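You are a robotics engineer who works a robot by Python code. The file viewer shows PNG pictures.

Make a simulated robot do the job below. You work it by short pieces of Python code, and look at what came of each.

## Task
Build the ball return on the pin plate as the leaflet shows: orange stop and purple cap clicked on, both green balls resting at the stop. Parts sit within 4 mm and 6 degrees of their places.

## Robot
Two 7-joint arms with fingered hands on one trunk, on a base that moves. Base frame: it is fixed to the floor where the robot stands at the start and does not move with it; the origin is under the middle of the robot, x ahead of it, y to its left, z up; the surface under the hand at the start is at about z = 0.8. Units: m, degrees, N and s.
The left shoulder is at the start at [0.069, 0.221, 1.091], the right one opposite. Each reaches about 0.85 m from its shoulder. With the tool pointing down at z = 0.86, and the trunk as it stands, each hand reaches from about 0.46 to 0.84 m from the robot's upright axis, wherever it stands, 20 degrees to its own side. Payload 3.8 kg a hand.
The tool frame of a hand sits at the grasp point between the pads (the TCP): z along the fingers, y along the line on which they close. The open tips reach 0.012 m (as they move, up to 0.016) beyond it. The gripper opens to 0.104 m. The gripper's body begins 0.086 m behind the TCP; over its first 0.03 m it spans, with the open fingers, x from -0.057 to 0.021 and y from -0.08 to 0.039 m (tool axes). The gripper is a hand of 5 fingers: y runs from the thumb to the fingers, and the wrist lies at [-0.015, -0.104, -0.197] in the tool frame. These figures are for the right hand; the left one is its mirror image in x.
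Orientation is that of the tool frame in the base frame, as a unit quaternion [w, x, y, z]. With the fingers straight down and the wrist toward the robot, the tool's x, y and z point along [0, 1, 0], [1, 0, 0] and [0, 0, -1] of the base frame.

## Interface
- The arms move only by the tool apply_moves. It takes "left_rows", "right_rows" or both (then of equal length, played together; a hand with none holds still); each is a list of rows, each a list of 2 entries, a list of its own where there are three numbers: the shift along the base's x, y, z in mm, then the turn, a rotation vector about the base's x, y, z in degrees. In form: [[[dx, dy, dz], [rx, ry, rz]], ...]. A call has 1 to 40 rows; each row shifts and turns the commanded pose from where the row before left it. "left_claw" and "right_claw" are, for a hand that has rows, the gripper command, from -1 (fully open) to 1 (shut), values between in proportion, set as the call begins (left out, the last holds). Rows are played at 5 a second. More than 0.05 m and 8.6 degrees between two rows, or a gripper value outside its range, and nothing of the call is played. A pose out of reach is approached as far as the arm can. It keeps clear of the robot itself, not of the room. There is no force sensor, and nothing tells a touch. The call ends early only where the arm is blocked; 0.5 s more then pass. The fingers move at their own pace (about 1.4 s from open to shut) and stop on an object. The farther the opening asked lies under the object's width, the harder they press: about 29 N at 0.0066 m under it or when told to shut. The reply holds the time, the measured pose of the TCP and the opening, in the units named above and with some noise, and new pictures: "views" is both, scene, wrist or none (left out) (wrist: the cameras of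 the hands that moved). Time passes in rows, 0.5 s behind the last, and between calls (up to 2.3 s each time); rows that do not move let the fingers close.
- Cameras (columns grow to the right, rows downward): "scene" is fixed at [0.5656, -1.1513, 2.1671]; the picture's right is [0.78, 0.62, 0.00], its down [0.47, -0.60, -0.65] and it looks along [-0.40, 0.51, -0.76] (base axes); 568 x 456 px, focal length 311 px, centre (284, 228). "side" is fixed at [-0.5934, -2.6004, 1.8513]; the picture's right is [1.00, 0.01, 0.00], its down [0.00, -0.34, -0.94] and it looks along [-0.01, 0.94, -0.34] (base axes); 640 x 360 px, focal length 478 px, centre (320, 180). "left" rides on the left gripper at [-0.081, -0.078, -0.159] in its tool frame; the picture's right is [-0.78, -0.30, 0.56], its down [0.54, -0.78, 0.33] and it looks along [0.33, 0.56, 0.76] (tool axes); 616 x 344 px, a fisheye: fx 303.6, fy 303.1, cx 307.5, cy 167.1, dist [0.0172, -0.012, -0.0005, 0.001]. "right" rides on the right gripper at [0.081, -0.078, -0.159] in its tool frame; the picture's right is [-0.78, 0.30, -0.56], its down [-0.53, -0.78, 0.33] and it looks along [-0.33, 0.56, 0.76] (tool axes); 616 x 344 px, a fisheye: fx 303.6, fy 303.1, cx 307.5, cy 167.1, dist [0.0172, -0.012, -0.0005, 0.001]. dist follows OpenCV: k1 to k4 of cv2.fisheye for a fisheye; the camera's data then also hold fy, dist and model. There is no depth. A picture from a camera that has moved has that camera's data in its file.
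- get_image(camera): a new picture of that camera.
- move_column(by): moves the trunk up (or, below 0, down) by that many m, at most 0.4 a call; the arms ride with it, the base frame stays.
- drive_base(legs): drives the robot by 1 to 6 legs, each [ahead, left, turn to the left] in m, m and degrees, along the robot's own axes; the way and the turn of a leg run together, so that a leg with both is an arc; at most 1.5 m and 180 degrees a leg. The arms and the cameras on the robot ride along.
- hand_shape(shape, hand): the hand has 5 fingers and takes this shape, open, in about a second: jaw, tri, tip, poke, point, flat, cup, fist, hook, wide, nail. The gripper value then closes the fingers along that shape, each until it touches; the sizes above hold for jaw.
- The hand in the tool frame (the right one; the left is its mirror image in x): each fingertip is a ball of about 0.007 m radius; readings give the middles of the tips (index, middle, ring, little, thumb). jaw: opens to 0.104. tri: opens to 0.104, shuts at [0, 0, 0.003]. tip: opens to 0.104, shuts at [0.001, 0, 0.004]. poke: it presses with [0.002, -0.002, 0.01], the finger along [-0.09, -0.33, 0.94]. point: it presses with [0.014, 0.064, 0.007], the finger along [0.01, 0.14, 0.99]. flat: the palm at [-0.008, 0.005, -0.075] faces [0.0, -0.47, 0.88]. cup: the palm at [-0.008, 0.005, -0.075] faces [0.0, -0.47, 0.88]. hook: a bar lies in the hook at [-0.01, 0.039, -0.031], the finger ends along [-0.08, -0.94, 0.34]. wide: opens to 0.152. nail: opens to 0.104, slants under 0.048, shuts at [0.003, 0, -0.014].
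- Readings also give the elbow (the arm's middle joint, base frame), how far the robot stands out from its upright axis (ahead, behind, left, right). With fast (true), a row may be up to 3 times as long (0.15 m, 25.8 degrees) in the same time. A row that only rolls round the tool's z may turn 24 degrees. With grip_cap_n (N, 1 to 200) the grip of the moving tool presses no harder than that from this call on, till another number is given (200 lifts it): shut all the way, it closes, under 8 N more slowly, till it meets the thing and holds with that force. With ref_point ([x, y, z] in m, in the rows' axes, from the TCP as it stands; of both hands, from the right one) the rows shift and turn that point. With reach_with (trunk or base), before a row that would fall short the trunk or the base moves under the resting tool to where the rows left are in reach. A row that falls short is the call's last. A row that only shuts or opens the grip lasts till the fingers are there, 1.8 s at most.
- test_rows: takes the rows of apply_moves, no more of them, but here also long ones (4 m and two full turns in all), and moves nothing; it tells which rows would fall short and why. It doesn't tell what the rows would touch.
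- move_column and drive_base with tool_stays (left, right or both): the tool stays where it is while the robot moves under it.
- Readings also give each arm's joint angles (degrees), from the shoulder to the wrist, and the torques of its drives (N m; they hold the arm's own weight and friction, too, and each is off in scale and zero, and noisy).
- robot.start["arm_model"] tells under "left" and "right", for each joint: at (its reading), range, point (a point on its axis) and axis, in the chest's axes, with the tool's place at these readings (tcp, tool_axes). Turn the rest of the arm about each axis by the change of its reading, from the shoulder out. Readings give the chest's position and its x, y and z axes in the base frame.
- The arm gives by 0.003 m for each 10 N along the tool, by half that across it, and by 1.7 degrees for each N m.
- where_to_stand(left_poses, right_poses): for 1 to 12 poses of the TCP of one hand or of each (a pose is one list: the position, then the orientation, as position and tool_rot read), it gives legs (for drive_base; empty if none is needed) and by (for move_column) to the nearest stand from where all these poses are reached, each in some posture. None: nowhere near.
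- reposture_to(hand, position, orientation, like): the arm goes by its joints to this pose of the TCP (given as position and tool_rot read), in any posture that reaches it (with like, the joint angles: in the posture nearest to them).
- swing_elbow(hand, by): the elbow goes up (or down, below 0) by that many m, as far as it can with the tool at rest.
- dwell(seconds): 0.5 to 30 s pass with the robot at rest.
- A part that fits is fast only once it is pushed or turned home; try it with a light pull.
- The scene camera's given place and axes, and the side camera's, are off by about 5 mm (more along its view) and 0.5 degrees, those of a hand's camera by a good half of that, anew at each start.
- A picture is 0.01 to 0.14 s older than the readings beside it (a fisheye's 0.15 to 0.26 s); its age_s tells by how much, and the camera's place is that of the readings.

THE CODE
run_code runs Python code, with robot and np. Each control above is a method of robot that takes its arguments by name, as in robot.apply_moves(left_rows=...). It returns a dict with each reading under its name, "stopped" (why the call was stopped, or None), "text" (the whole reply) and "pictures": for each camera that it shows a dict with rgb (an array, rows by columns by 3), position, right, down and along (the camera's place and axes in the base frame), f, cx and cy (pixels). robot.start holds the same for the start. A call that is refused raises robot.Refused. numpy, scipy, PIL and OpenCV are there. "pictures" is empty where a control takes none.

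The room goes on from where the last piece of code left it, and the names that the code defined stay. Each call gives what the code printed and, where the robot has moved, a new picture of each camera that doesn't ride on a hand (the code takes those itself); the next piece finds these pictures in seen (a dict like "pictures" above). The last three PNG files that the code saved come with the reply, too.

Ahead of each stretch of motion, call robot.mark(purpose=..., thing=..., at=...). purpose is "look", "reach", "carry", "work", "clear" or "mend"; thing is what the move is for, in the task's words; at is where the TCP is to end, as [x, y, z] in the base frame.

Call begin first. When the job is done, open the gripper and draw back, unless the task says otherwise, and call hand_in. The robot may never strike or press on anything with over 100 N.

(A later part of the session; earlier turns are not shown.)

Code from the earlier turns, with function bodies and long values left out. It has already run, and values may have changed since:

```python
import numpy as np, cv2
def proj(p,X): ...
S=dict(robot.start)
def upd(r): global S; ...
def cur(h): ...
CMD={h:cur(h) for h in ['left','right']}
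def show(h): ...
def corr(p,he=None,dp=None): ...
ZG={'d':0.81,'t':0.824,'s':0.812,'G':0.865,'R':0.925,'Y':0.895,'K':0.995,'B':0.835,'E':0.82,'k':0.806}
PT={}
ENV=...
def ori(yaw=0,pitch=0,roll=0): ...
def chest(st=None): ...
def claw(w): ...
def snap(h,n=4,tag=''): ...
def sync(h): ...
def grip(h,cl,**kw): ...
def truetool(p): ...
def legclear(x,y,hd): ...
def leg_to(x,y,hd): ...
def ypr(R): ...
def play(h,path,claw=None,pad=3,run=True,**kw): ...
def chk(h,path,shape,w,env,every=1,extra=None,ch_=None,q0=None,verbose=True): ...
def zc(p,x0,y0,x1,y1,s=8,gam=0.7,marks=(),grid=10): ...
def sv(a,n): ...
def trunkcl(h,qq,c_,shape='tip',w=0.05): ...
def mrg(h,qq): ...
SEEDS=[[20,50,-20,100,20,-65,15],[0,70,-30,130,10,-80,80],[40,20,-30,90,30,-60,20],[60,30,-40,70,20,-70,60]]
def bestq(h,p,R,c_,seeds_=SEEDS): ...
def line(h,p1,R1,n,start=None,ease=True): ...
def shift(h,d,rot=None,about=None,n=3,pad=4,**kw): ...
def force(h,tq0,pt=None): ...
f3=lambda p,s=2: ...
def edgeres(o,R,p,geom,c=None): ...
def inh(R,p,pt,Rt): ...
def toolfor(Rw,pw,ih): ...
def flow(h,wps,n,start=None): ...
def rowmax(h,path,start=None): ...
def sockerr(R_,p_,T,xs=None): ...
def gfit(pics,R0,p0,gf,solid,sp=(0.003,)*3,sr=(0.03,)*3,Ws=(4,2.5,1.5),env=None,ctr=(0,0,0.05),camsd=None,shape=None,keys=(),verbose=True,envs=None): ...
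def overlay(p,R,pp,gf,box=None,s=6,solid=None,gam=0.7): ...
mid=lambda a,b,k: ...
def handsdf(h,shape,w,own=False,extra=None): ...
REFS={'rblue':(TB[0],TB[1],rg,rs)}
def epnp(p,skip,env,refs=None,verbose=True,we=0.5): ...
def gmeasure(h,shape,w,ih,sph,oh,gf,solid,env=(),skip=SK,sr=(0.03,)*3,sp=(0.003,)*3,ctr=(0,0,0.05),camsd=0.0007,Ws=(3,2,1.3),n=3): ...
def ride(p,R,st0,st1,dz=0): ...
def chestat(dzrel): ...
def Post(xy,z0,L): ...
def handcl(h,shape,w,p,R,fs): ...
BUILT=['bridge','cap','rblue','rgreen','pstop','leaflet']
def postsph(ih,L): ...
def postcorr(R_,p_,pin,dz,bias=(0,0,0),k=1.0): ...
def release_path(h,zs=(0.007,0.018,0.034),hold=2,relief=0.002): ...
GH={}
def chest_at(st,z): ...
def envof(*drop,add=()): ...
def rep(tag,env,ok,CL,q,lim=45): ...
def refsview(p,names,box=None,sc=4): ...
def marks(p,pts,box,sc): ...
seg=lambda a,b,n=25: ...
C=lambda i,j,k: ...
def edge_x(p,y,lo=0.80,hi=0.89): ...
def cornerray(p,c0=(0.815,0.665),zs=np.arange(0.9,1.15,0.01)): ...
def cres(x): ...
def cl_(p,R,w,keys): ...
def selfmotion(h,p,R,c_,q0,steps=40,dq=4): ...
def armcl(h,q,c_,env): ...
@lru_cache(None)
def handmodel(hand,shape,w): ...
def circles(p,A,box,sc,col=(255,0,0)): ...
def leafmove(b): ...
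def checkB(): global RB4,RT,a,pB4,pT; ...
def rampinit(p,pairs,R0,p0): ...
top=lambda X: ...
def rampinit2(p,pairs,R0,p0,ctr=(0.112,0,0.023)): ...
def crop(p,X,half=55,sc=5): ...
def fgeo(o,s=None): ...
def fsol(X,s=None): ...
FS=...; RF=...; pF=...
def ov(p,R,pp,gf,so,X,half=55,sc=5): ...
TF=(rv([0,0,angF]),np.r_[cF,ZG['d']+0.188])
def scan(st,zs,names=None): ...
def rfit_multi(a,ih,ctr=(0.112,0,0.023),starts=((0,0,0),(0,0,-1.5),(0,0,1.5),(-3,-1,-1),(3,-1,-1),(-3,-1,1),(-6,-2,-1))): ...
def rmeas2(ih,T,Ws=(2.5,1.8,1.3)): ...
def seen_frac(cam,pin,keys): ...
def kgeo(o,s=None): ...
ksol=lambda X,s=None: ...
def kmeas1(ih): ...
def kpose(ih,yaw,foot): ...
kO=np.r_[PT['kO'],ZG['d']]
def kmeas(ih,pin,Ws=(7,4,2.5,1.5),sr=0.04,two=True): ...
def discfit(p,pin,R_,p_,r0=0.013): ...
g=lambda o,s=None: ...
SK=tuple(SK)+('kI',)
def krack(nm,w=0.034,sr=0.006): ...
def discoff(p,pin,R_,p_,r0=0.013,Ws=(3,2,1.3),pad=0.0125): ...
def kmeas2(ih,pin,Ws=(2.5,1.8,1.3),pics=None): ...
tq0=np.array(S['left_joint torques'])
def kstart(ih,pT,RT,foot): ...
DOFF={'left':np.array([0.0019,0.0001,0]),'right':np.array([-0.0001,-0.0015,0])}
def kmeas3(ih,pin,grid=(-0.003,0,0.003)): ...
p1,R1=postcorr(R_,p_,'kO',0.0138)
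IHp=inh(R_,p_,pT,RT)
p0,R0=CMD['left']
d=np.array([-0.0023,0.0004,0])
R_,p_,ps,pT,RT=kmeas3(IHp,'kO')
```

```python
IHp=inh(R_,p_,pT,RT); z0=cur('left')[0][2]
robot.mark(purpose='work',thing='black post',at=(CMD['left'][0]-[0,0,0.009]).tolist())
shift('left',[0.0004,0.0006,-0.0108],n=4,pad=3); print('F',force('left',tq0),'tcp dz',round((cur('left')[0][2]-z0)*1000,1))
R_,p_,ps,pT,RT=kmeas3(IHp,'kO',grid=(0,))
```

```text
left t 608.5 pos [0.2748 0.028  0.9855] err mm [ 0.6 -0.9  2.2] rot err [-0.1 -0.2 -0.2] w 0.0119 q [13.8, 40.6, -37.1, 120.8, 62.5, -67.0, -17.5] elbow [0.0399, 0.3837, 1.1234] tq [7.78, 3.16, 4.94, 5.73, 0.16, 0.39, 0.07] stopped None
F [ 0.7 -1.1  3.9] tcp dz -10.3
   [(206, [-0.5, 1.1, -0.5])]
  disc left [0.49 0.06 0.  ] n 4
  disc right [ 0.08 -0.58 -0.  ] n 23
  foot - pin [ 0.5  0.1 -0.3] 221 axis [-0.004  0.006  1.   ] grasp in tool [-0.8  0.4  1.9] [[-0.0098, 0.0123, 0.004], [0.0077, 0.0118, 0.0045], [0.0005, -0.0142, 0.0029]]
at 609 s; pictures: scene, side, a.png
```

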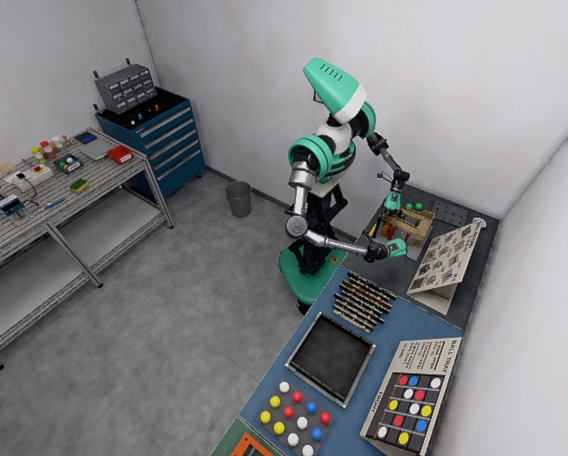

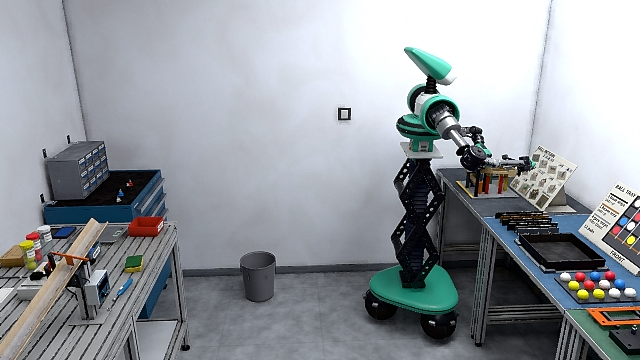

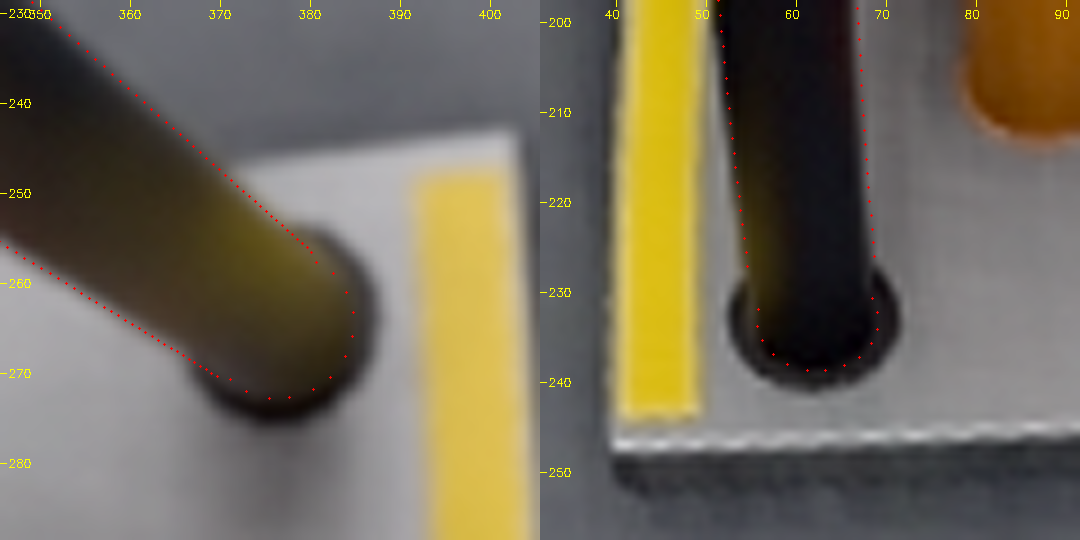

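```python
ENV['pkO']=Post(PT['kO'],ZG['d'],0.188); BUILT.append('pkO'); SK=tuple(SK)+('kO',); REFS['pkO']=(np.eye(3),kO,kgeo,ksol)
stn=tuple(S['robot x, y, heading']); envP=envof()
def fgrasp(R,p,yaw,roll,pitch=0,zt=0.0335):
    Rg=ori(yaw,pitch,roll); return p+[0,0,zt]-Rg[:,2]*0.0037+Rg[:,1]*0.0005,Rg
print('place score at current stand, z=1.345/1.38; pick score at z=0.96/1.0/1.04')
for yw in (-20,-10,0,10,20):
    for rl in (-14,-7,0):
        pg,Rg=fgrasp(RF,pF,yw,rl); ih=inh(RF,pF,pg,Rg); pp,Rp=toolfor(TF[0],TF[1],ih)
        f=lambda p,R,st,z:(lambda b:'%3d'%b[0] if b else '  -')(bestq('left',p,R,chest_at(st,z),SEEDS[:3]))
        print(yw,rl,'place',[f(pp,Rp,stn,z) for z in (1.345,1.38)],'pick',[f(pg,Rg,stn,z) for z in (0.96,1.0,1.04)],'fwd stand',[f(pg,Rg,(-0.01,0.0,-2),z) for z in (1.04,1.08,1.12)],'hand',int(1000*handcl('left','tri',0.09,pg,Rg,[ENV['wallL'],ENV['wallB'],ENV['funarm']])))
```

```text
place score at current stand, z=1.345/1.38; pick score at z=0.96/1.0/1.04
-20 -14 place [' 26', ' 30'] pick ['  -', '  -', '  -'] fwd stand ['  -', '  -', '  -'] hand 12
-20 -7 place [' 21', ' 25'] pick ['  -', '  -', '  -'] fwd stand ['  -', '  -', '  -'] hand 31
-20 0 place [' 17', ' 20'] pick ['  -', '  -', '  -'] fwd stand [' 18', '  9', '  -'] hand 31
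-10 -14 place [' 22', ' 25'] pick ['  -', '  -', '  -'] fwd stand ['  -', '  -', '  -'] hand 25
-10 -7 place [' 17', ' 21'] pick ['  -', '  -', '  -'] fwd stand [' 15', '  8', '  -'] hand 35
-10 0 place [' 14', ' 17'] pick ['  -', '  -', '  -'] fwd stand [' 25', ' 25', '  9'] hand 35
0 -14 place [' 18', ' 21'] pick ['  -', '  -', '  -'] fwd stand [' 13', ' 13', '  -'] hand 36
0 -7 place [' 14', ' 17'] pick ['  -', '  -', '  -'] fwd stand [' 23', ' 22', ' 10'] hand 36
0 0 place [' 11', ' 14'] pick [' 16', '  -', '  -'] fwd stand [' 33', ' 33', ' 31'] hand 36
10 -14 place [' 14', ' 17'] pick ['  -', '  -', '  -'] fwd stand [' 20', ' 20', ' 20'] hand 35
10 -7 place [' 11', ' 14'] pick [' 21', '  8', '  -'] fwd stand [' 31', ' 30', ' 30'] hand 36
10 0 place ['  9', ' 12'] pick [' 29', ' 25', ' 10'] fwd stand [' 41', ' 41', ' 38'] hand 36
20 -14 place [' 10', ' 14'] pick [' 28', ' 26', ' 12'] fwd stand [' 29', ' 29', ' 29'] hand 32
20 -7 place ['  8', ' 12'] pick [' 33', ' 29', ' 21'] fwd stand [' 39', ' 39', ' 38'] hand 32
20 0 place ['  7', ' 11'] pick [' 35', ' 31', ' 24'] fwd stand [' 42', ' 46', ' 42'] hand 33
at 609 s; pictures: none, as the robot has not moved
```

```python
SF=(-0.008,0.0,-2.5); ZF=1.09; SP=(-0.098,-0.012,0.5); ZP=1.36; zc0=chest()[0][2]; dzc=ZF-zc0
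print(leg_to(*SF),legclear(*SF),legclear(*SP))
pgF,RgF=fgrasp(RF,pF,3,-5); ihF=inh(RF,pF,pgF,RgF); ppF,RpF=toolfor(TF[0],TF[1],ihF); print(ppF,ypr(RpF))
def funsph(ih):
    o=[[0.033*np.cos(t),0.033*np.sin(t),0.033,0.004] for t in np.arange(0,6.28,0.35)]+[[0.019*np.cos(t),0.019*np.sin(t),0.006,0.006] for t in np.arange(0,6.28,0.5)]+[[s*x,y,0.007,0.007] for s in (1,-1) for x,y in ((0.035,0),(0.048,0),(0.059,0),(0.054,0.005),(0.054,-0.005))]
    o=np.array(o); return np.c_[o[:,:3]@ih[0].T+ih[1],o[:,3]]
hv=(np.array([0.645,0.455,0.895]),ori(0,0,-3)); e0=ride(hv[0]-[0,0,dzc],hv[1],SF,stn); print(e0[0],ypr(e0[1]))
p0,R0=CMD['left']; rp=release_path('left',zs=(0.009,0.021,0.038),hold=2,relief=0.002)
path1=flow('left',[(p0+[0.008,0.012,0.075],R0),(np.array([0.40,0.20,1.125]),ori(-40,0,-10)),e0],24,start=rp[-1]); print(rowmax('left',path1,rp[-1]))
ok,CL,q=chk('left',rp[1:],'tri',0.032,envP,verbose=False); rep('rel',envP,ok,CL,q)
ok,CL,q=chk('left',path1,'tri',0.05,envP,verbose=False,q0=q); rep('path1',envP,ok,CL,q)
for k in np.linspace(0,1,5)[1:]: ok,CL,q=chk('left',[(hv[0]-[0,0,dzc*(1-k)],hv[1])],'tri',0.09,envP,verbose=False,ch_=chest_at(SF,zc0+dzc*k),q0=q)
rep('col',envP,ok,CL,q); cF_=chest_at(SF,ZF)
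for j3 in (None,0,-15):
    q_=q if j3 is None else min(selfmotion('left',*hv,cF_,q,dq=4),key=lambda q:abs(q[2]-j3))
    ok,CL,q2=chk('left',[hv]+flow('left',[(pgF+[-0.005,0,0.04],RgF),(pgF,RgF)],8,start=hv),'tri',0.09,envP,verbose=False,ch_=cF_,q0=q_); rep('down %s'%j3,envP,ok,CL,q2)
lf=(np.array([0.63,0.44,0.885]),RgF); envF=envof('funnel','funarm')
ok,CL,q=chk('left',flow('left',[(pgF+[-0.004,0,0.025],RgF),lf],8,start=(pgF,RgF)),'tri',0.07,envF,verbose=False,ch_=cF_,q0=q2,extra=funsph(ihF)); rep('lift',envF,ok,CL,q)
for k in np.linspace(0,1,5)[1:]: ok,CL,q=chk('left',[(lf[0]+[0,0,(ZP-ZF)*k],lf[1])],'tri',0.07,envF,verbose=False,ch_=chest_at(SF,ZF+(ZP-ZF)*k),q0=q)
rep('col',envF,ok,CL,q); e1=ride(lf[0]+[0,0,ZP-ZF],lf[1],SF,SP); cP=chest_at(SP,ZP)
pathP=flow('left',[(np.array([0.40,0.25,1.12]),mid(e1[1],RpF,0.55)),(ppF+[0.008,0.015,0.06],RpF),(ppF+[0,0,0.03],RpF)],22,start=e1)
ok,CL,q=chk('left',pathP+[(ppF,RpF)],'tri',0.07,envF,verbose=False,ch_=cP,q0=q); rep('carry',envF,ok,CL,q); print(trunkcl('left',q,cP))
qr=np.array(S['right_joint angles'],float)
for st,z in ((SF,zc0),(SF,1.2),(SF,ZF),(SF,1.2),(SF,ZP),(SP,ZP)): ok,CL,qr=chk('right',[CMD['right']],'tri',0.02,envP,verbose=False,ch_=chest_at(st,z),q0=qr); print(ok,qr.round(),int(mrg('right',qr)))
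```

```text
[0.03486877136452998, 0.019513675145675195, -3.0] 0.05195053882696267 0.13112194713928055
[0.3096 0.0661 1.0347] [-42.1997  -0.0548  -4.9649]
[0.5851 0.4697 1.1515] [ 3. -0. -3.]
(np.float64(0.0326), np.float64(4.2))
rel True [ 16.  41. -35. 124.  65. -71. -14.] m19 {'rred': 15, 'pkO': 4}
path1 True [ 64.  43. -24.  48.  52. -71. -10.] m43 {'rred': 40, 'pkO': 26}
col True [ 59.  53. -16.  72.  57. -76.  -2.] m38 {}
down None True [ 73.  42. -21.  42.  52. -66. -13.] m39 {'funnel': 7, 'funarm': 37, 'bench': 25}
down 0 True [ 71.  37.  -7.  42.  40. -69. -17.] m39 {'funnel': 7, 'funarm': 37, 'bench': 25}
down -15 True [ 73.  42. -21.  42.  52. -66. -13.] m39 {'funnel': 7, 'funarm': 37, 'bench': 25}
lift True [ 52.  56. -13.  80.  58. -76.   6.] m39 {'bench': 8}
col True [ 55.  46. -22.  60.  53. -72.  -1.] m42 {}
carry True [ 24.  40. -38. 119.  48. -69.   8.] m25 {'rred': 34}
0.15084658505557427
True [ 27.  57. -47.  97. 127. -37. -64.] 37
True [ 42.  71. -43. 115. 124. -38. -41.] 28
True [ 56.  78. -33. 124. 125. -44. -24.] 20
True [ 41.  71. -41. 115. 123. -38. -40.] 28
True [ 26.  55. -47.  95. 127. -38. -67.] 37
True [ 37.  44. -48.  75. 125. -45. -67.] 39
at 609 s; pictures: none, as the robot has not moved
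```

```python
SF=(-0.015,0.0,-3.2); print(legclear(*SF))
e0=ride(hv[0]-[0,0,dzc],hv[1],SF,stn)
path1=flow('left',[(p0+[0.008,0.012,0.075],R0),(np.array([0.40,0.20,1.125]),ori(-40,0,-10)),e0],24,start=rp[-1])
ok,CL,q=chk('left',rp[1:]+path1,'tri',0.034,envP,verbose=False); t=play('left',rp+path1,run=False,pad=0)['text']; print(ok,CL[4:].min(),t[:30]); assert ok and t.startswith('every')
robot.mark(purpose='clear',thing='black post',at=[float(v) for v in rp[-1][0]])
r=play('left',rp,claw=claw(0.034),pad=0)
robot.mark(purpose='reach',thing='funnel',at=[float(v) for v in pgF])
r=play('left',path1,claw=claw(0.09),pad=0)
b=snap('right',3); POSTS_pic=b; sv(zc(b,20,20,270,260,4),'a.png')
r=upd(robot.drive_base(legs=[leg_to(*SF)],tool_stays='right')); print(r['stopped'],S['robot x, y, heading']); sync('left'); sync('right'); show('left')
pl,Rl=CMD['left']; qq=np.array(S['left_joint angles'],float); good=True
for k in np.linspace(0,1,5)[1:]:
    ok,CL,qq=chk('left',[(pl+[0,0,dzc*k],Rl)],'tri',0.09,envP,verbose=False,ch_=chestat(dzc*k),q0=qq); rep('col',envP,ok,CL,qq,lim=70); good&=ok and CL.min()>0.04
q_=min(selfmotion('left',pl+[0,0,dzc],Rl,chestat(dzc),qq,dq=4),key=lambda q:abs(q[2]-8)); print('low elbow case',q_.round(),{k:v for k,v in armcl('left',q_,chestat(dzc),envP).items() if v<70},good)
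```

```text
0.061195067282426005
True 0.02040263764073696 every row is in reach
left fin
left t 610.0 pos [0.2748 0.029  1.0224] err mm [0.6 0.1 1.1] rot err [-0.  -0.2 -0.2] w 0.0325 q [16.7, 41.2, -35.4, 124.9, 64.4, -71.3, -13.3] elbow [0.0512, 0.3808, 1.1321] tq [9.43, 1.21, 5.55, 5.58, 0.54, 0.7, 0.09] stopped None
left t 615.3 pos [0.5862 0.4769 1.1526] err mm [ 0.1 -0.8  1.1] rot err [ 0.2  0.2 -0.2] w 0.0909 q [64.6, 42.0, -23.1, 46.4, 50.6, -71.4, -11.3] elbow [0.1787, 0.3911, 1.275] tq [16.75, 3.45, 4.33, 6.18, 0.2, 0.85, 0.14] stopped None
None [-0.0157, -0.0009, -3.4]
left t 617.1 pos [0.647  0.4519 1.1514] err mm [ 0.6 -0.6 -0.1] rot err [ 0.1 -0.1  0.1] w 0.0909 q [64.5, 42.0, -23.1, 46.5, 50.5, -71.4, -11.2] elbow [0.2331, 0.3938, 1.2752] tq [16.84, 4.07, 4.85, 6.85, 0.28, 0.77, 0.03] stopped None
col True [ 64.  44. -22.  50.  51. -72. -10.] m42 {}
col True [ 63.  46. -21.  56.  52. -74.  -8.] m41 {}
col True [ 62.  49. -18.  62.  54. -75.  -6.] m39 {}
col True [ 60.  52. -15.  69.  55. -77.  -3.] m38 {'funnel': 47}
low elbow case [ 59.  35.   8.  69.  33. -87. -14.] {'ball1': 64, 'ball2': 37, 'rblue': 48, 'rgreen': 54} True
at 617 s; pictures: scene, side, a.png
```

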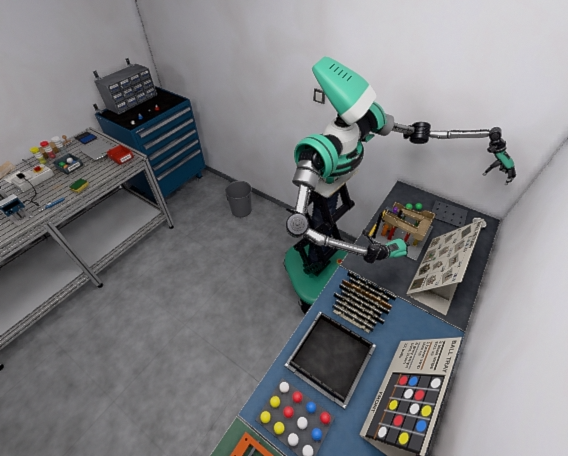

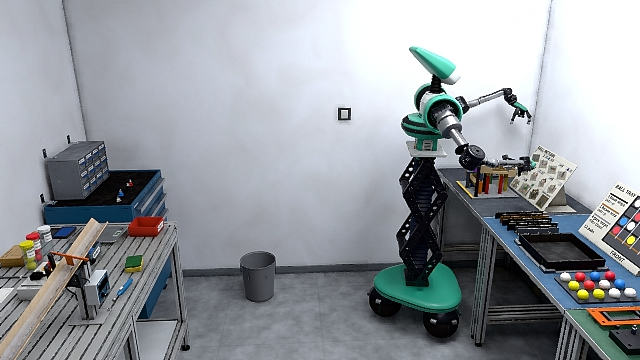

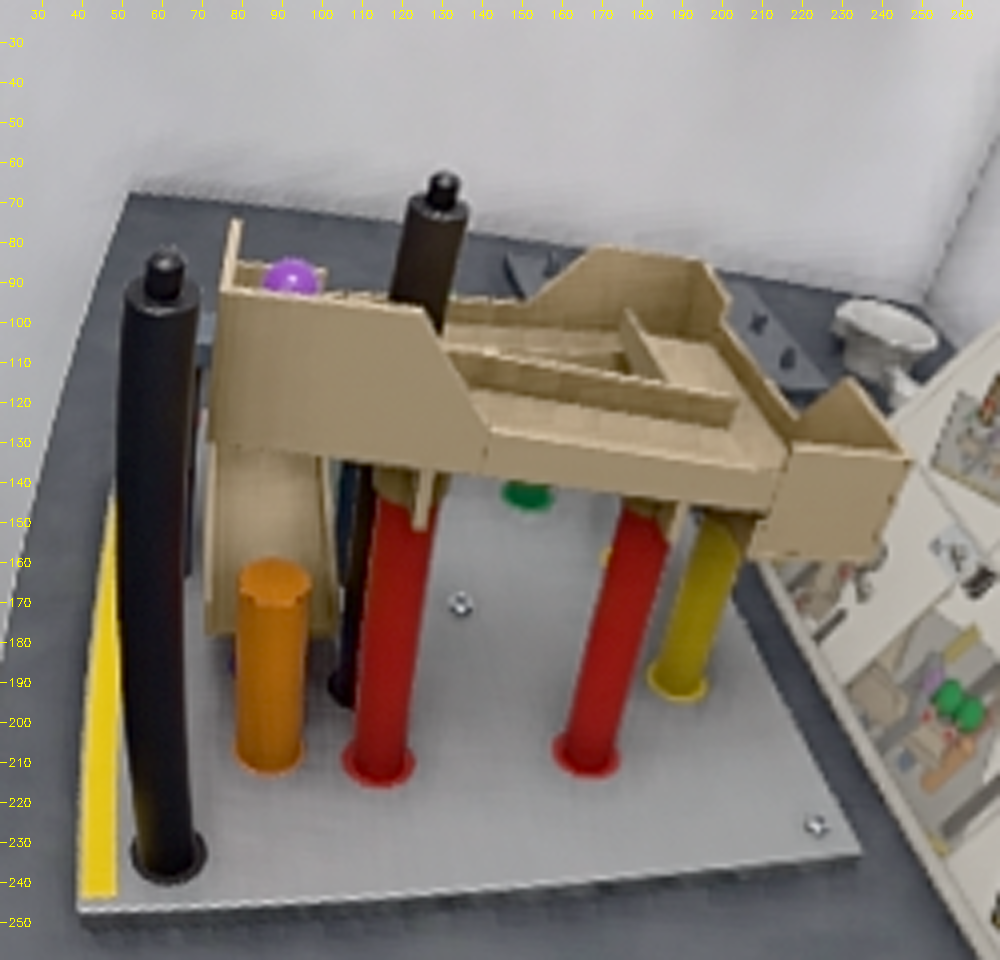

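```python
r=upd(robot.move_column(by=-0.25,tool_stays='right')); print(r['stopped'],S['chest position']); sync('left'); sync('right'); show('left')
a=snap('left',3); hf=handsdf('left','tri',0.09,True)
RF2,pF2,ob,_=gfit([a],RF,pF,fgeo,fsol,sp=(0.004,0.004,0.0012),sr=(0.003,0.003,0.02),Ws=(4,2.5,1.4),envs=[[hf]],ctr=(0,0,0.02))
sv(overlay(a,RF2,pF2,fgeo,solid=fsol),'a.png'); sv(f3(a),'b.png')
pgF,RgF=fgrasp(RF2,pF2,3,-5)
pathD=flow('left',[(pgF+[-0.012,-0.003,0.048],RgF),(pgF+[0,0,0.02],RgF),(pgF,RgF)],11)
ok,CL,q=chk('left',pathD,'tri',0.09,envP,verbose=False); rep('down',envP,ok,CL,q); print(play('left',pathD,run=False)['text'][:30])
```

```text
None [0.0166, -0.002, 1.0899]
left t 621.6 pos [0.6468 0.4535 0.9048] err mm [1.3 1.  1.1] rot err [ 0.1 -0.1  0. ] w 0.0909 q [59.1, 46.0, -4.9, 70.6, 47.0, -82.5, -6.4] elbow [0.2501, 0.414, 0.962] tq [14.59, 6.22, 5.06, 5.87, 0.21, 0.95, 0.05] stopped None
  fit n [174] rms 0.31 d mm [-0.7  0.7  1. ] deg [-0.07 -0.04  0.02] sd [0.3 0.2 0.5] [0.16 0.15 0.23] []
down True [ 74.  38. -10.  38.  43. -67. -17.] m36 {'funnel': 8, 'funarm': 37, 'bench': 26}
every row is in reach
left fin
at 622 s; pictures: scene, side, a.png, b.png
```

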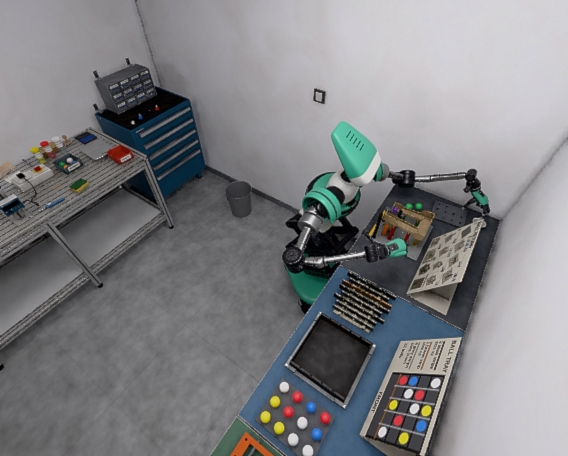

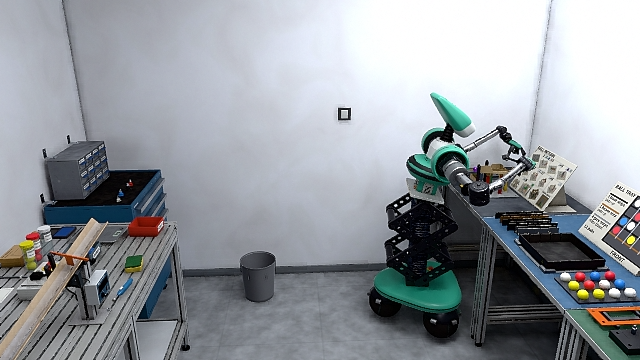

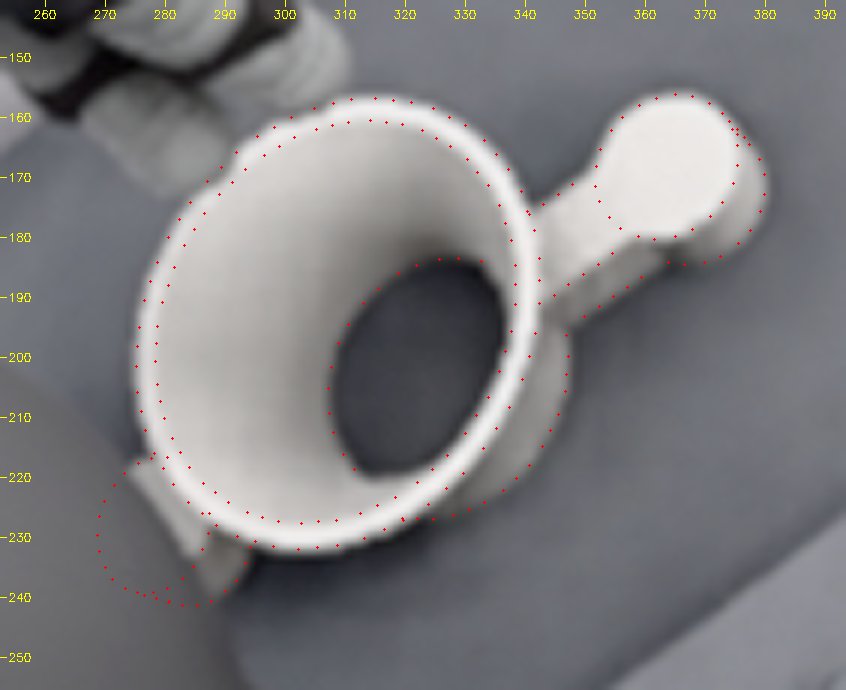

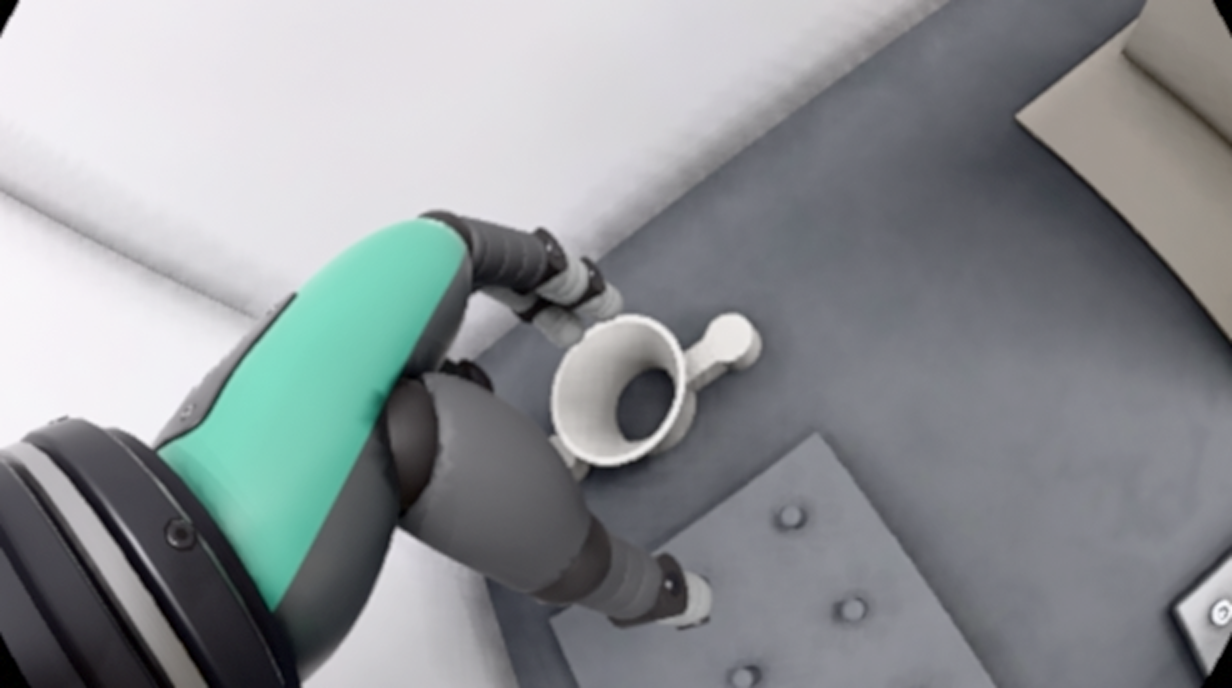

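```python
r=play('left',pathD,pad=3)
def ftips(a,R_,p_):
    pT,RT=truetool(a)[:2]; L=((a['tips']@RT.T+pT-p_)@R_)[[0,1,4]]; print('  tips r,z,angle',[(round(np.hypot(*t[:2])*1000,1),round(t[2]*1000,1),round(np.degrees(np.arctan2(t[1],t[0])))) for t in L]); return pT,RT
a=snap('left',3)
RF3,pF3,ob,_=gfit([a],RF2,pF2,fgeo,fsol,sp=(0.003,0.003,0.0015),sr=(0.004,0.004,0.02),Ws=(4,2.5,1.4),envs=[[hf]],ctr=(0,0,0.02))
pT,RT=ftips(a,RF3,pF3); print('want-have',((fgrasp(RF3,pF3,3,-5)[0]-pT)*1000).round(1)); sv(overlay(a,RF3,pF3,fgeo,solid=fsol),'a.png'); sv(f3(a),'b.png')
```

```text
left t 624.4 pos [0.706  0.4775 0.8366] err mm [ 1.8 -0.8 -1.2] rot err [ 0.1  0.1 -0. ] w 0.0909 q [74.2, 37.6, -10.4, 37.4, 42.3, -67.2, -17.5] elbow [0.2974, 0.3772, 0.9951] tq [16.02, 4.84, 3.05, 7.73, 0.38, 0.79, 0.15] stopped None
  fit n [124] rms 0.42 d mm [ 0.9  0.8 -1.7] deg [ 0.18 -0.09  0.1 ] sd [0.2 0.1 0.5] [0.18 0.18 0.19] []
  tips r,z,angle [(np.float64(54.6), np.float64(33.4), -100), (np.float64(53.8), np.float64(31.8), -84), (np.float64(51.8), np.float64(33.7), 89)]
want-have [-0.9  0.3  0.7]
at 624 s; pictures: scene, side, a.png, b.png
```

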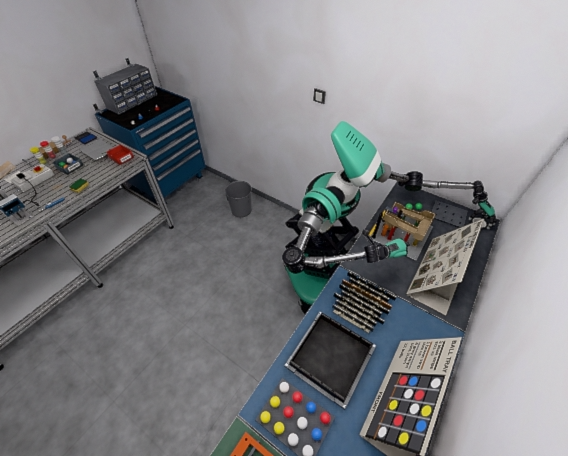

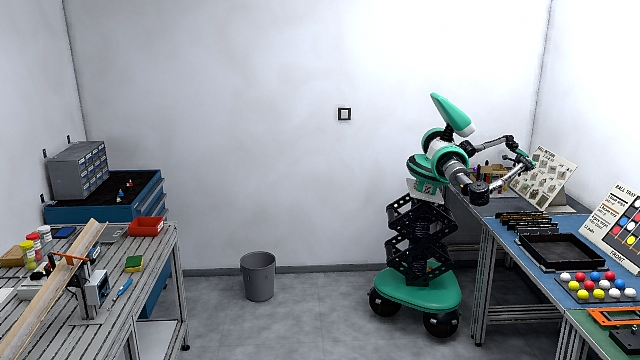

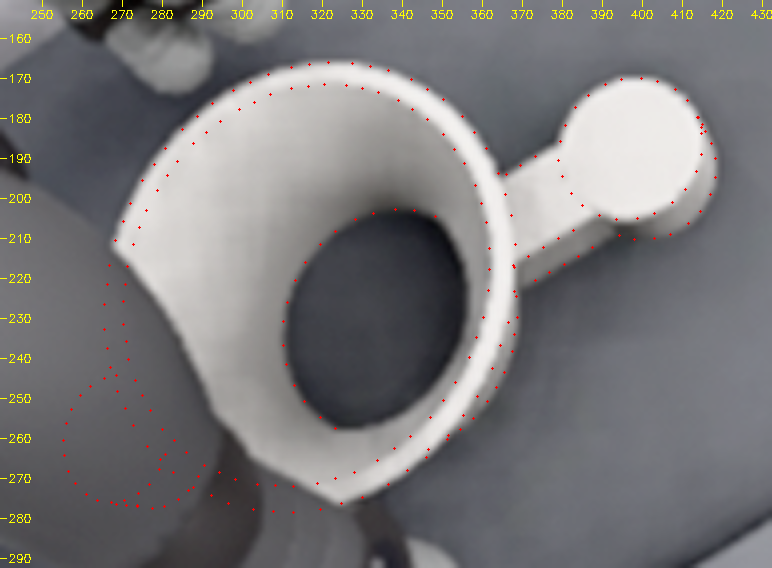

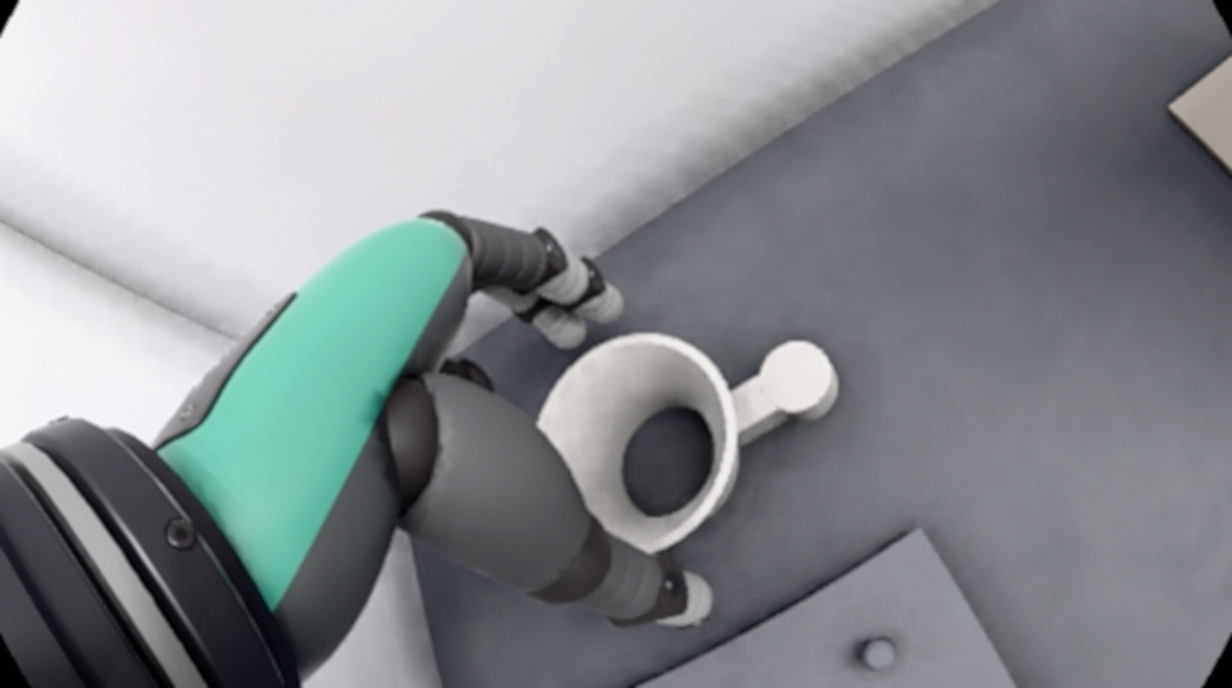

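```python
grip('left',claw(0.055),grip_cap_n=11); hf=handsdf('left','tri',0.07,True)
a=snap('left',3)
R_,p_,ob,_=gfit([a],RF3,pF3,fgeo,fsol,sp=(0.003,0.003,0.0015),sr=(0.03,0.03,0.03),Ws=(4,2.5,1.4),envs=[[hf]],ctr=(0,0,0.033))
pT,RT=ftips(a,R_,p_); ihF=inh(R_,p_,pT,RT); sv(overlay(a,R_,p_,fgeo,solid=fsol),'c.png')
assert 0.062<S['left_grip_width']<0.076
p0,R0=CMD['left']; lf=(np.array([0.635,0.44,0.885]),R0); pth=flow('left',[(p0+[-0.003,0,0.022],R0),lf],10)
ok,CL,q=chk('left',pth,'tri',0.07,envF,verbose=False,extra=funsph(ihF)); rep('lift',envF,ok,CL,q); assert ok and CL[1:].min()>0.005
ppF,RpF=toolfor(TF[0],TF[1],ihF); robot.mark(purpose='carry',thing='funnel',at=[float(v) for v in ppF])
r=play('left',pth,pad=2)
a=snap('left',3); pT,RT=truetool(a)[:2]
R_,p_,ob,_=gfit([a],RT@ihF[0],pT+RT@ihF[1],fgeo,fsol,sp=(0.002,0.002,0.0015),sr=(0.04,0.04,0.03),Ws=(4,2.5,1.4),envs=[[hf]],ctr=(0,0,0.033))
pT,RT=ftips(a,R_,p_); ihF=inh(R_,p_,pT,RT); sv(overlay(a,R_,p_,fgeo,solid=fsol),'a.png'); sv(f3(a),'b.png')
```

```text
grip 0.0653 [[-0.0089, 0.038, 0.0039], [0.0089, 0.0381, 0.0039], [0.0249, -0.0069, -0.0577], [0.0358, -0.0083, -0.0637], [0.0006, -0.0409, 0.003]] None
  fit n [138] rms 0.45 d mm [0.3 0.3 0. ] deg [ 0.48 -0.4   0.34] sd [0.2 0.1 0.4] [0.22 0.27 0.2 ] []
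  tips r,z,angle [(np.float64(40.1), np.float64(32.7), -105), (np.float64(40.0), np.float64(31.0), -79), (np.float64(39.9), np.float64(33.8), 88)]
lift True [ 52.  46.  -2.  76.  47. -82.  -0.] m33 {'bench': 7}
left t 628.1 pos [0.6384 0.4399 0.8828] err mm [ 3.4 -0.1 -2.2] rot err [ 0.3 -0.   0. ] w 0.0625 q [52.8, 45.6, -2.3, 75.8, 46.2, -81.5, -0.6] elbow [0.2368, 0.4144, 0.9436] tq [14.48, 7.43, 5.19, 6.17, 0.22, 0.83, 0.07] stopped None
  fit n [137] rms 0.41 d mm [0.5 0.  1.2] deg [ 0.92  0.47 -0.11] sd [0.2 0.1 0.4] [0.22 0.28 0.2 ] []
  tips r,z,angle [(np.float64(39.7), np.float64(32.0), -105), (np.float64(38.6), np.float64(29.8), -80), (np.float64(40.3), np.float64(31.5), 88)]
at 628 s; pictures: scene, side, c.png, a.png, b.png
```

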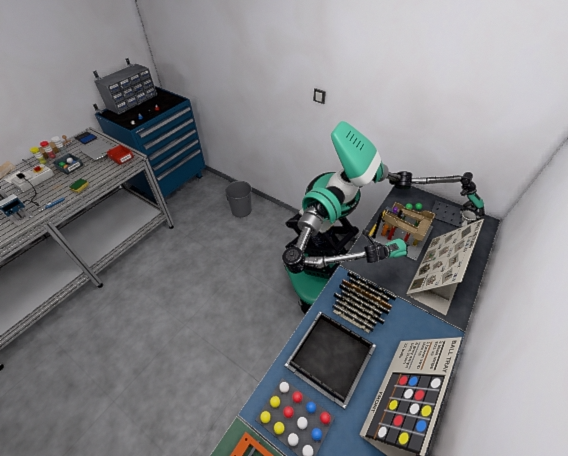

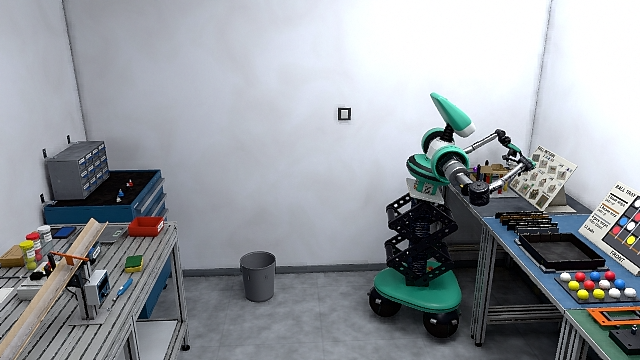

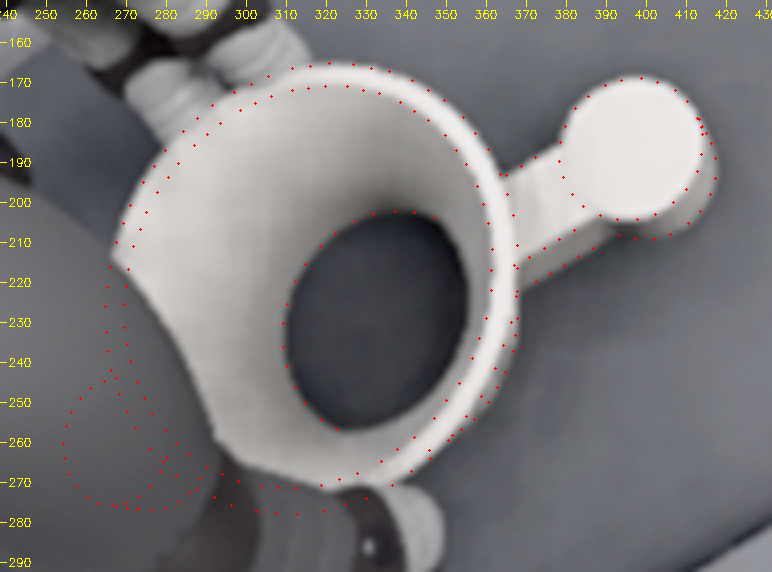

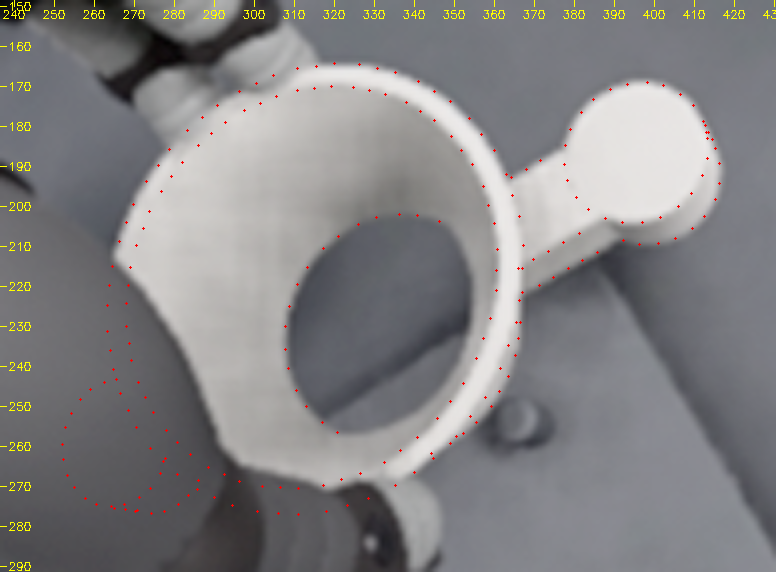

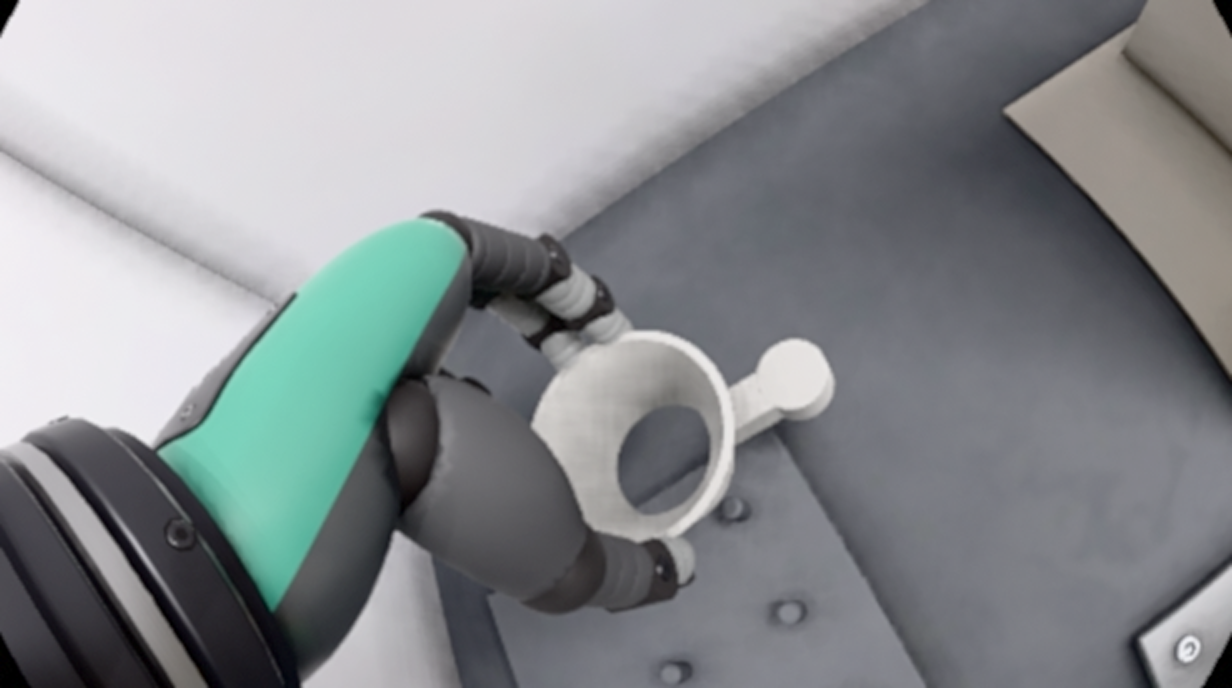

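```python
pl,Rl=CMD['left']; qq=np.array(S['left_joint angles'],float); up=0.265
for k in np.linspace(0,1,5)[1:]:
    ok,CL,qq=chk('left',[(pl+[0,0,up*k],Rl)],'tri',0.07,envF,verbose=False,ch_=chestat(up*k),q0=qq,extra=funsph(ihF)); rep('col',envF,ok,CL,qq); assert ok and CL.min()>0.03 and qq[3]>25
r=upd(robot.move_column(by=up,tool_stays='right')); print(r['stopped'],S['chest position'],S['trunk travel left (down, up)'])
r=upd(robot.drive_base(legs=[leg_to(*SP)],tool_stays='right')); print(r['stopped'],S['robot x, y, heading']); sync('left'); sync('right'); show('left'); show('right')
a=snap('left',3); pT,RT=truetool(a)[:2]
R_,p_,ob,_=gfit([a],RT@ihF[0],pT+RT@ihF[1],fgeo,fsol,sp=(0.002,0.002,0.0015),sr=(0.04,0.04,0.03),Ws=(4,2.5,1.4),envs=[[hf]],ctr=(0,0,0.033))
pT,RT=ftips(a,R_,p_); ihF=inh(R_,p_,pT,RT); sv(f3(a),'b.png'); BALL_pic=a
ppF,RpF=toolfor(TF[0],TF[1],ihF); print(ppF,ypr(RpF))
pathP=flow('left',[(np.array([0.40,0.25,1.125]),mid(CMD['left'][1],RpF,0.55)),(ppF+[0.008,0.015,0.062],RpF),(ppF+[0,0,0.032],RpF)],24)
ok,CL,q=chk('left',pathP,'tri',0.07,envF,verbose=False,extra=funsph(ihF)); rep('carry',envF,ok,CL,q); print(rowmax('left',pathP),play('left',pathP+[(ppF,RpF)],run=False)['text'][:30])
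```

```text
col True [ 53.  44.  -5.  70.  45. -80.  -2.] m35 {}
col True [ 54.  42.  -8.  64.  43. -78.  -4.] m37 {}
col True [ 55.  40.  -9.  59.  43. -77.  -5.] m38 {}
col True [ 55.  39. -10.  56.  42. -76.  -6.] m39 {}
None [-0.0455, 0.0022, 1.3632] [-0.431, 0.025]
None [-0.0961, -0.0124, 0.4]
left t 635.2 pos [0.5245 0.4719 1.1477] err mm [ 0.7 -0.8  0.5] rot err [-0.   0.   0.2] w 0.0606 q [54.9, 36.5, -6.3, 54.2, 38.4, -75.1, -8.5] elbow [0.1222, 0.381, 1.2484] tq [16.17, 4.6, 4.11, 6.89, 0.28, 0.82, 0.1] stopped None
right t 635.2 pos [ 0.4415 -0.1497  1.0168] err mm [ 1.3 -0.4  0.8] rot err [-0.1 -0.   0.1] w 0.0195 q [36.7, 43.6, -46.6, 73.9, 124.1, -45.5, -67.3] elbow [0.065, -0.4189, 1.1931] tq [16.83, 3.35, 5.97, 4.1, 0.9, 0.52, -0.29] stopped None
  fit n [137] rms 0.49 d mm [ 0.6 -0.4  0.3] deg [-1.12 -0.11 -0.23] sd [0.2 0.1 0.5] [0.24 0.3  0.21] []
  tips r,z,angle [(np.float64(39.0), np.float64(31.5), -104), (np.float64(38.1), np.float64(29.7), -79), (np.float64(39.8), np.float64(30.6), 88)]
[0.3093 0.0666 1.0324] [-42.2615  -0.3678  -5.0385]
carry True [ 17.  26. -24. 120.  42. -84.  -1.] m23 {'rred': 37, 'pkI': 20, 'pkO': 20}
(np.float64(0.0272), np.float64(3.0)) every row is in reach
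left fin
at 635 s; pictures: scene, side, b.png
```

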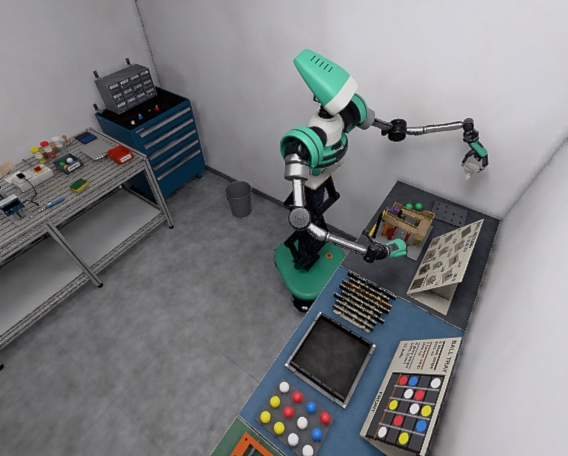

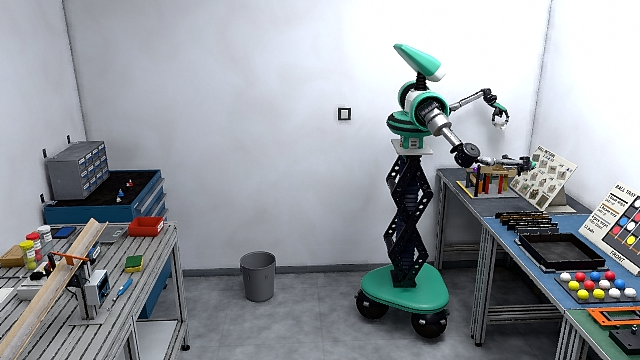

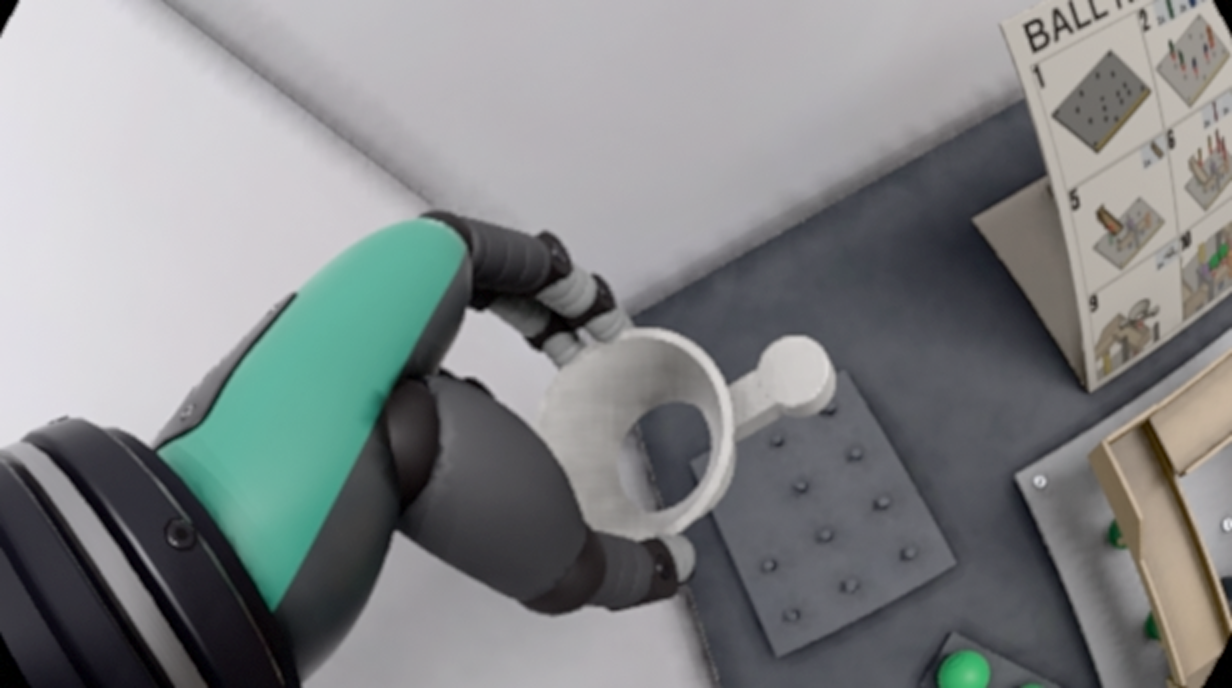

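```python
r=play('left',pathP,pad=4)
def fmeas(ih,Ws=(3,2,1.3),posts=True):
    sph_=funsph(ih)
    R_,p_,ps,pT,RT=gmeasure('left','tri',0.062,ih,sph_,'right',fgeo,fsol,env=[ENV['cap'],ENV['pstop']],skip=SK,ctr=(0,0,0.03),Ws=Ws,sr=(0.03,)*3,sp=(0.002,)*3)
    ftips(ps[0],R_,p_); sockerr(R_,p_,TF,xs=(-FS['d'],FS['d']))
    for p,nm in zip(ps,'ab'):
        uv=proj(corr(p),np.array([p_+R_@[x,0,z] for x in (-0.07,0.07) for z in (-0.06,0.04)])); lo=np.maximum(uv.min(0)-20,0).astype(int); hi=np.minimum(uv.max(0)+20,[616,344]).astype(int)
        sv(refsview(p,['pkI','pkO',(R_,p_,fgeo,fsol)],(*lo.tolist(),*hi.tolist()),int(np.clip(1000//max(hi-lo),2,9))),nm+'.png')
    return R_,p_,ps,pT,RT
R_,p_,ps,pT,RT=fmeas(ihF); sv(np.vstack([p['rgb'] for p in ps]),'c.png')
```

```text
left t 640.9 pos [0.3093 0.065  1.0631] err mm [ 0.  -1.6 -1.3] rot err [-0.  -0.2  0.1] w 0.0632 q [16.8, 25.7, -24.1, 120.0, 41.7, -84.3, -0.8] elbow [0.0111, 0.3303, 1.1093] tq [10.37, 0.13, 4.92, 6.79, 0.16, 0.87, 0.11] stopped None
   epnp left [] [76, 58, 89, 6, 58, 46, 7, 70] [ 0.23 -1.03  0.2   0.08  0.09 -0.03] res 0.47
   epnp right [] [121, 10, 125, 55, 61, 47, 181, 236, 58, 118] [ 1.12  1.54 -0.16  0.01  0.08 -0.05] res 0.40
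  fit n [125, 169] rms 0.49 d mm [ 0.4  0.1 -0.3] deg [ 0.33 -0.64  0.49] sd [0.2 0.1 0.4] [0.15 0.16 0.16] [1.9 0.4 0.5]
  tips r,z,angle [(np.float64(38.9), np.float64(31.7), -105), (np.float64(36.7), np.float64(29.3), -78), (np.float64(40.0), np.float64(31.0), 88)]
  socket errors mm [[1.7, -2.0, 31.4], [0.9, -1.4, 32.5]] rot deg (base) [ 0.25 -0.59  0.5 ]
at 641 s; pictures: scene, side, a.png, b.png, c.png
```

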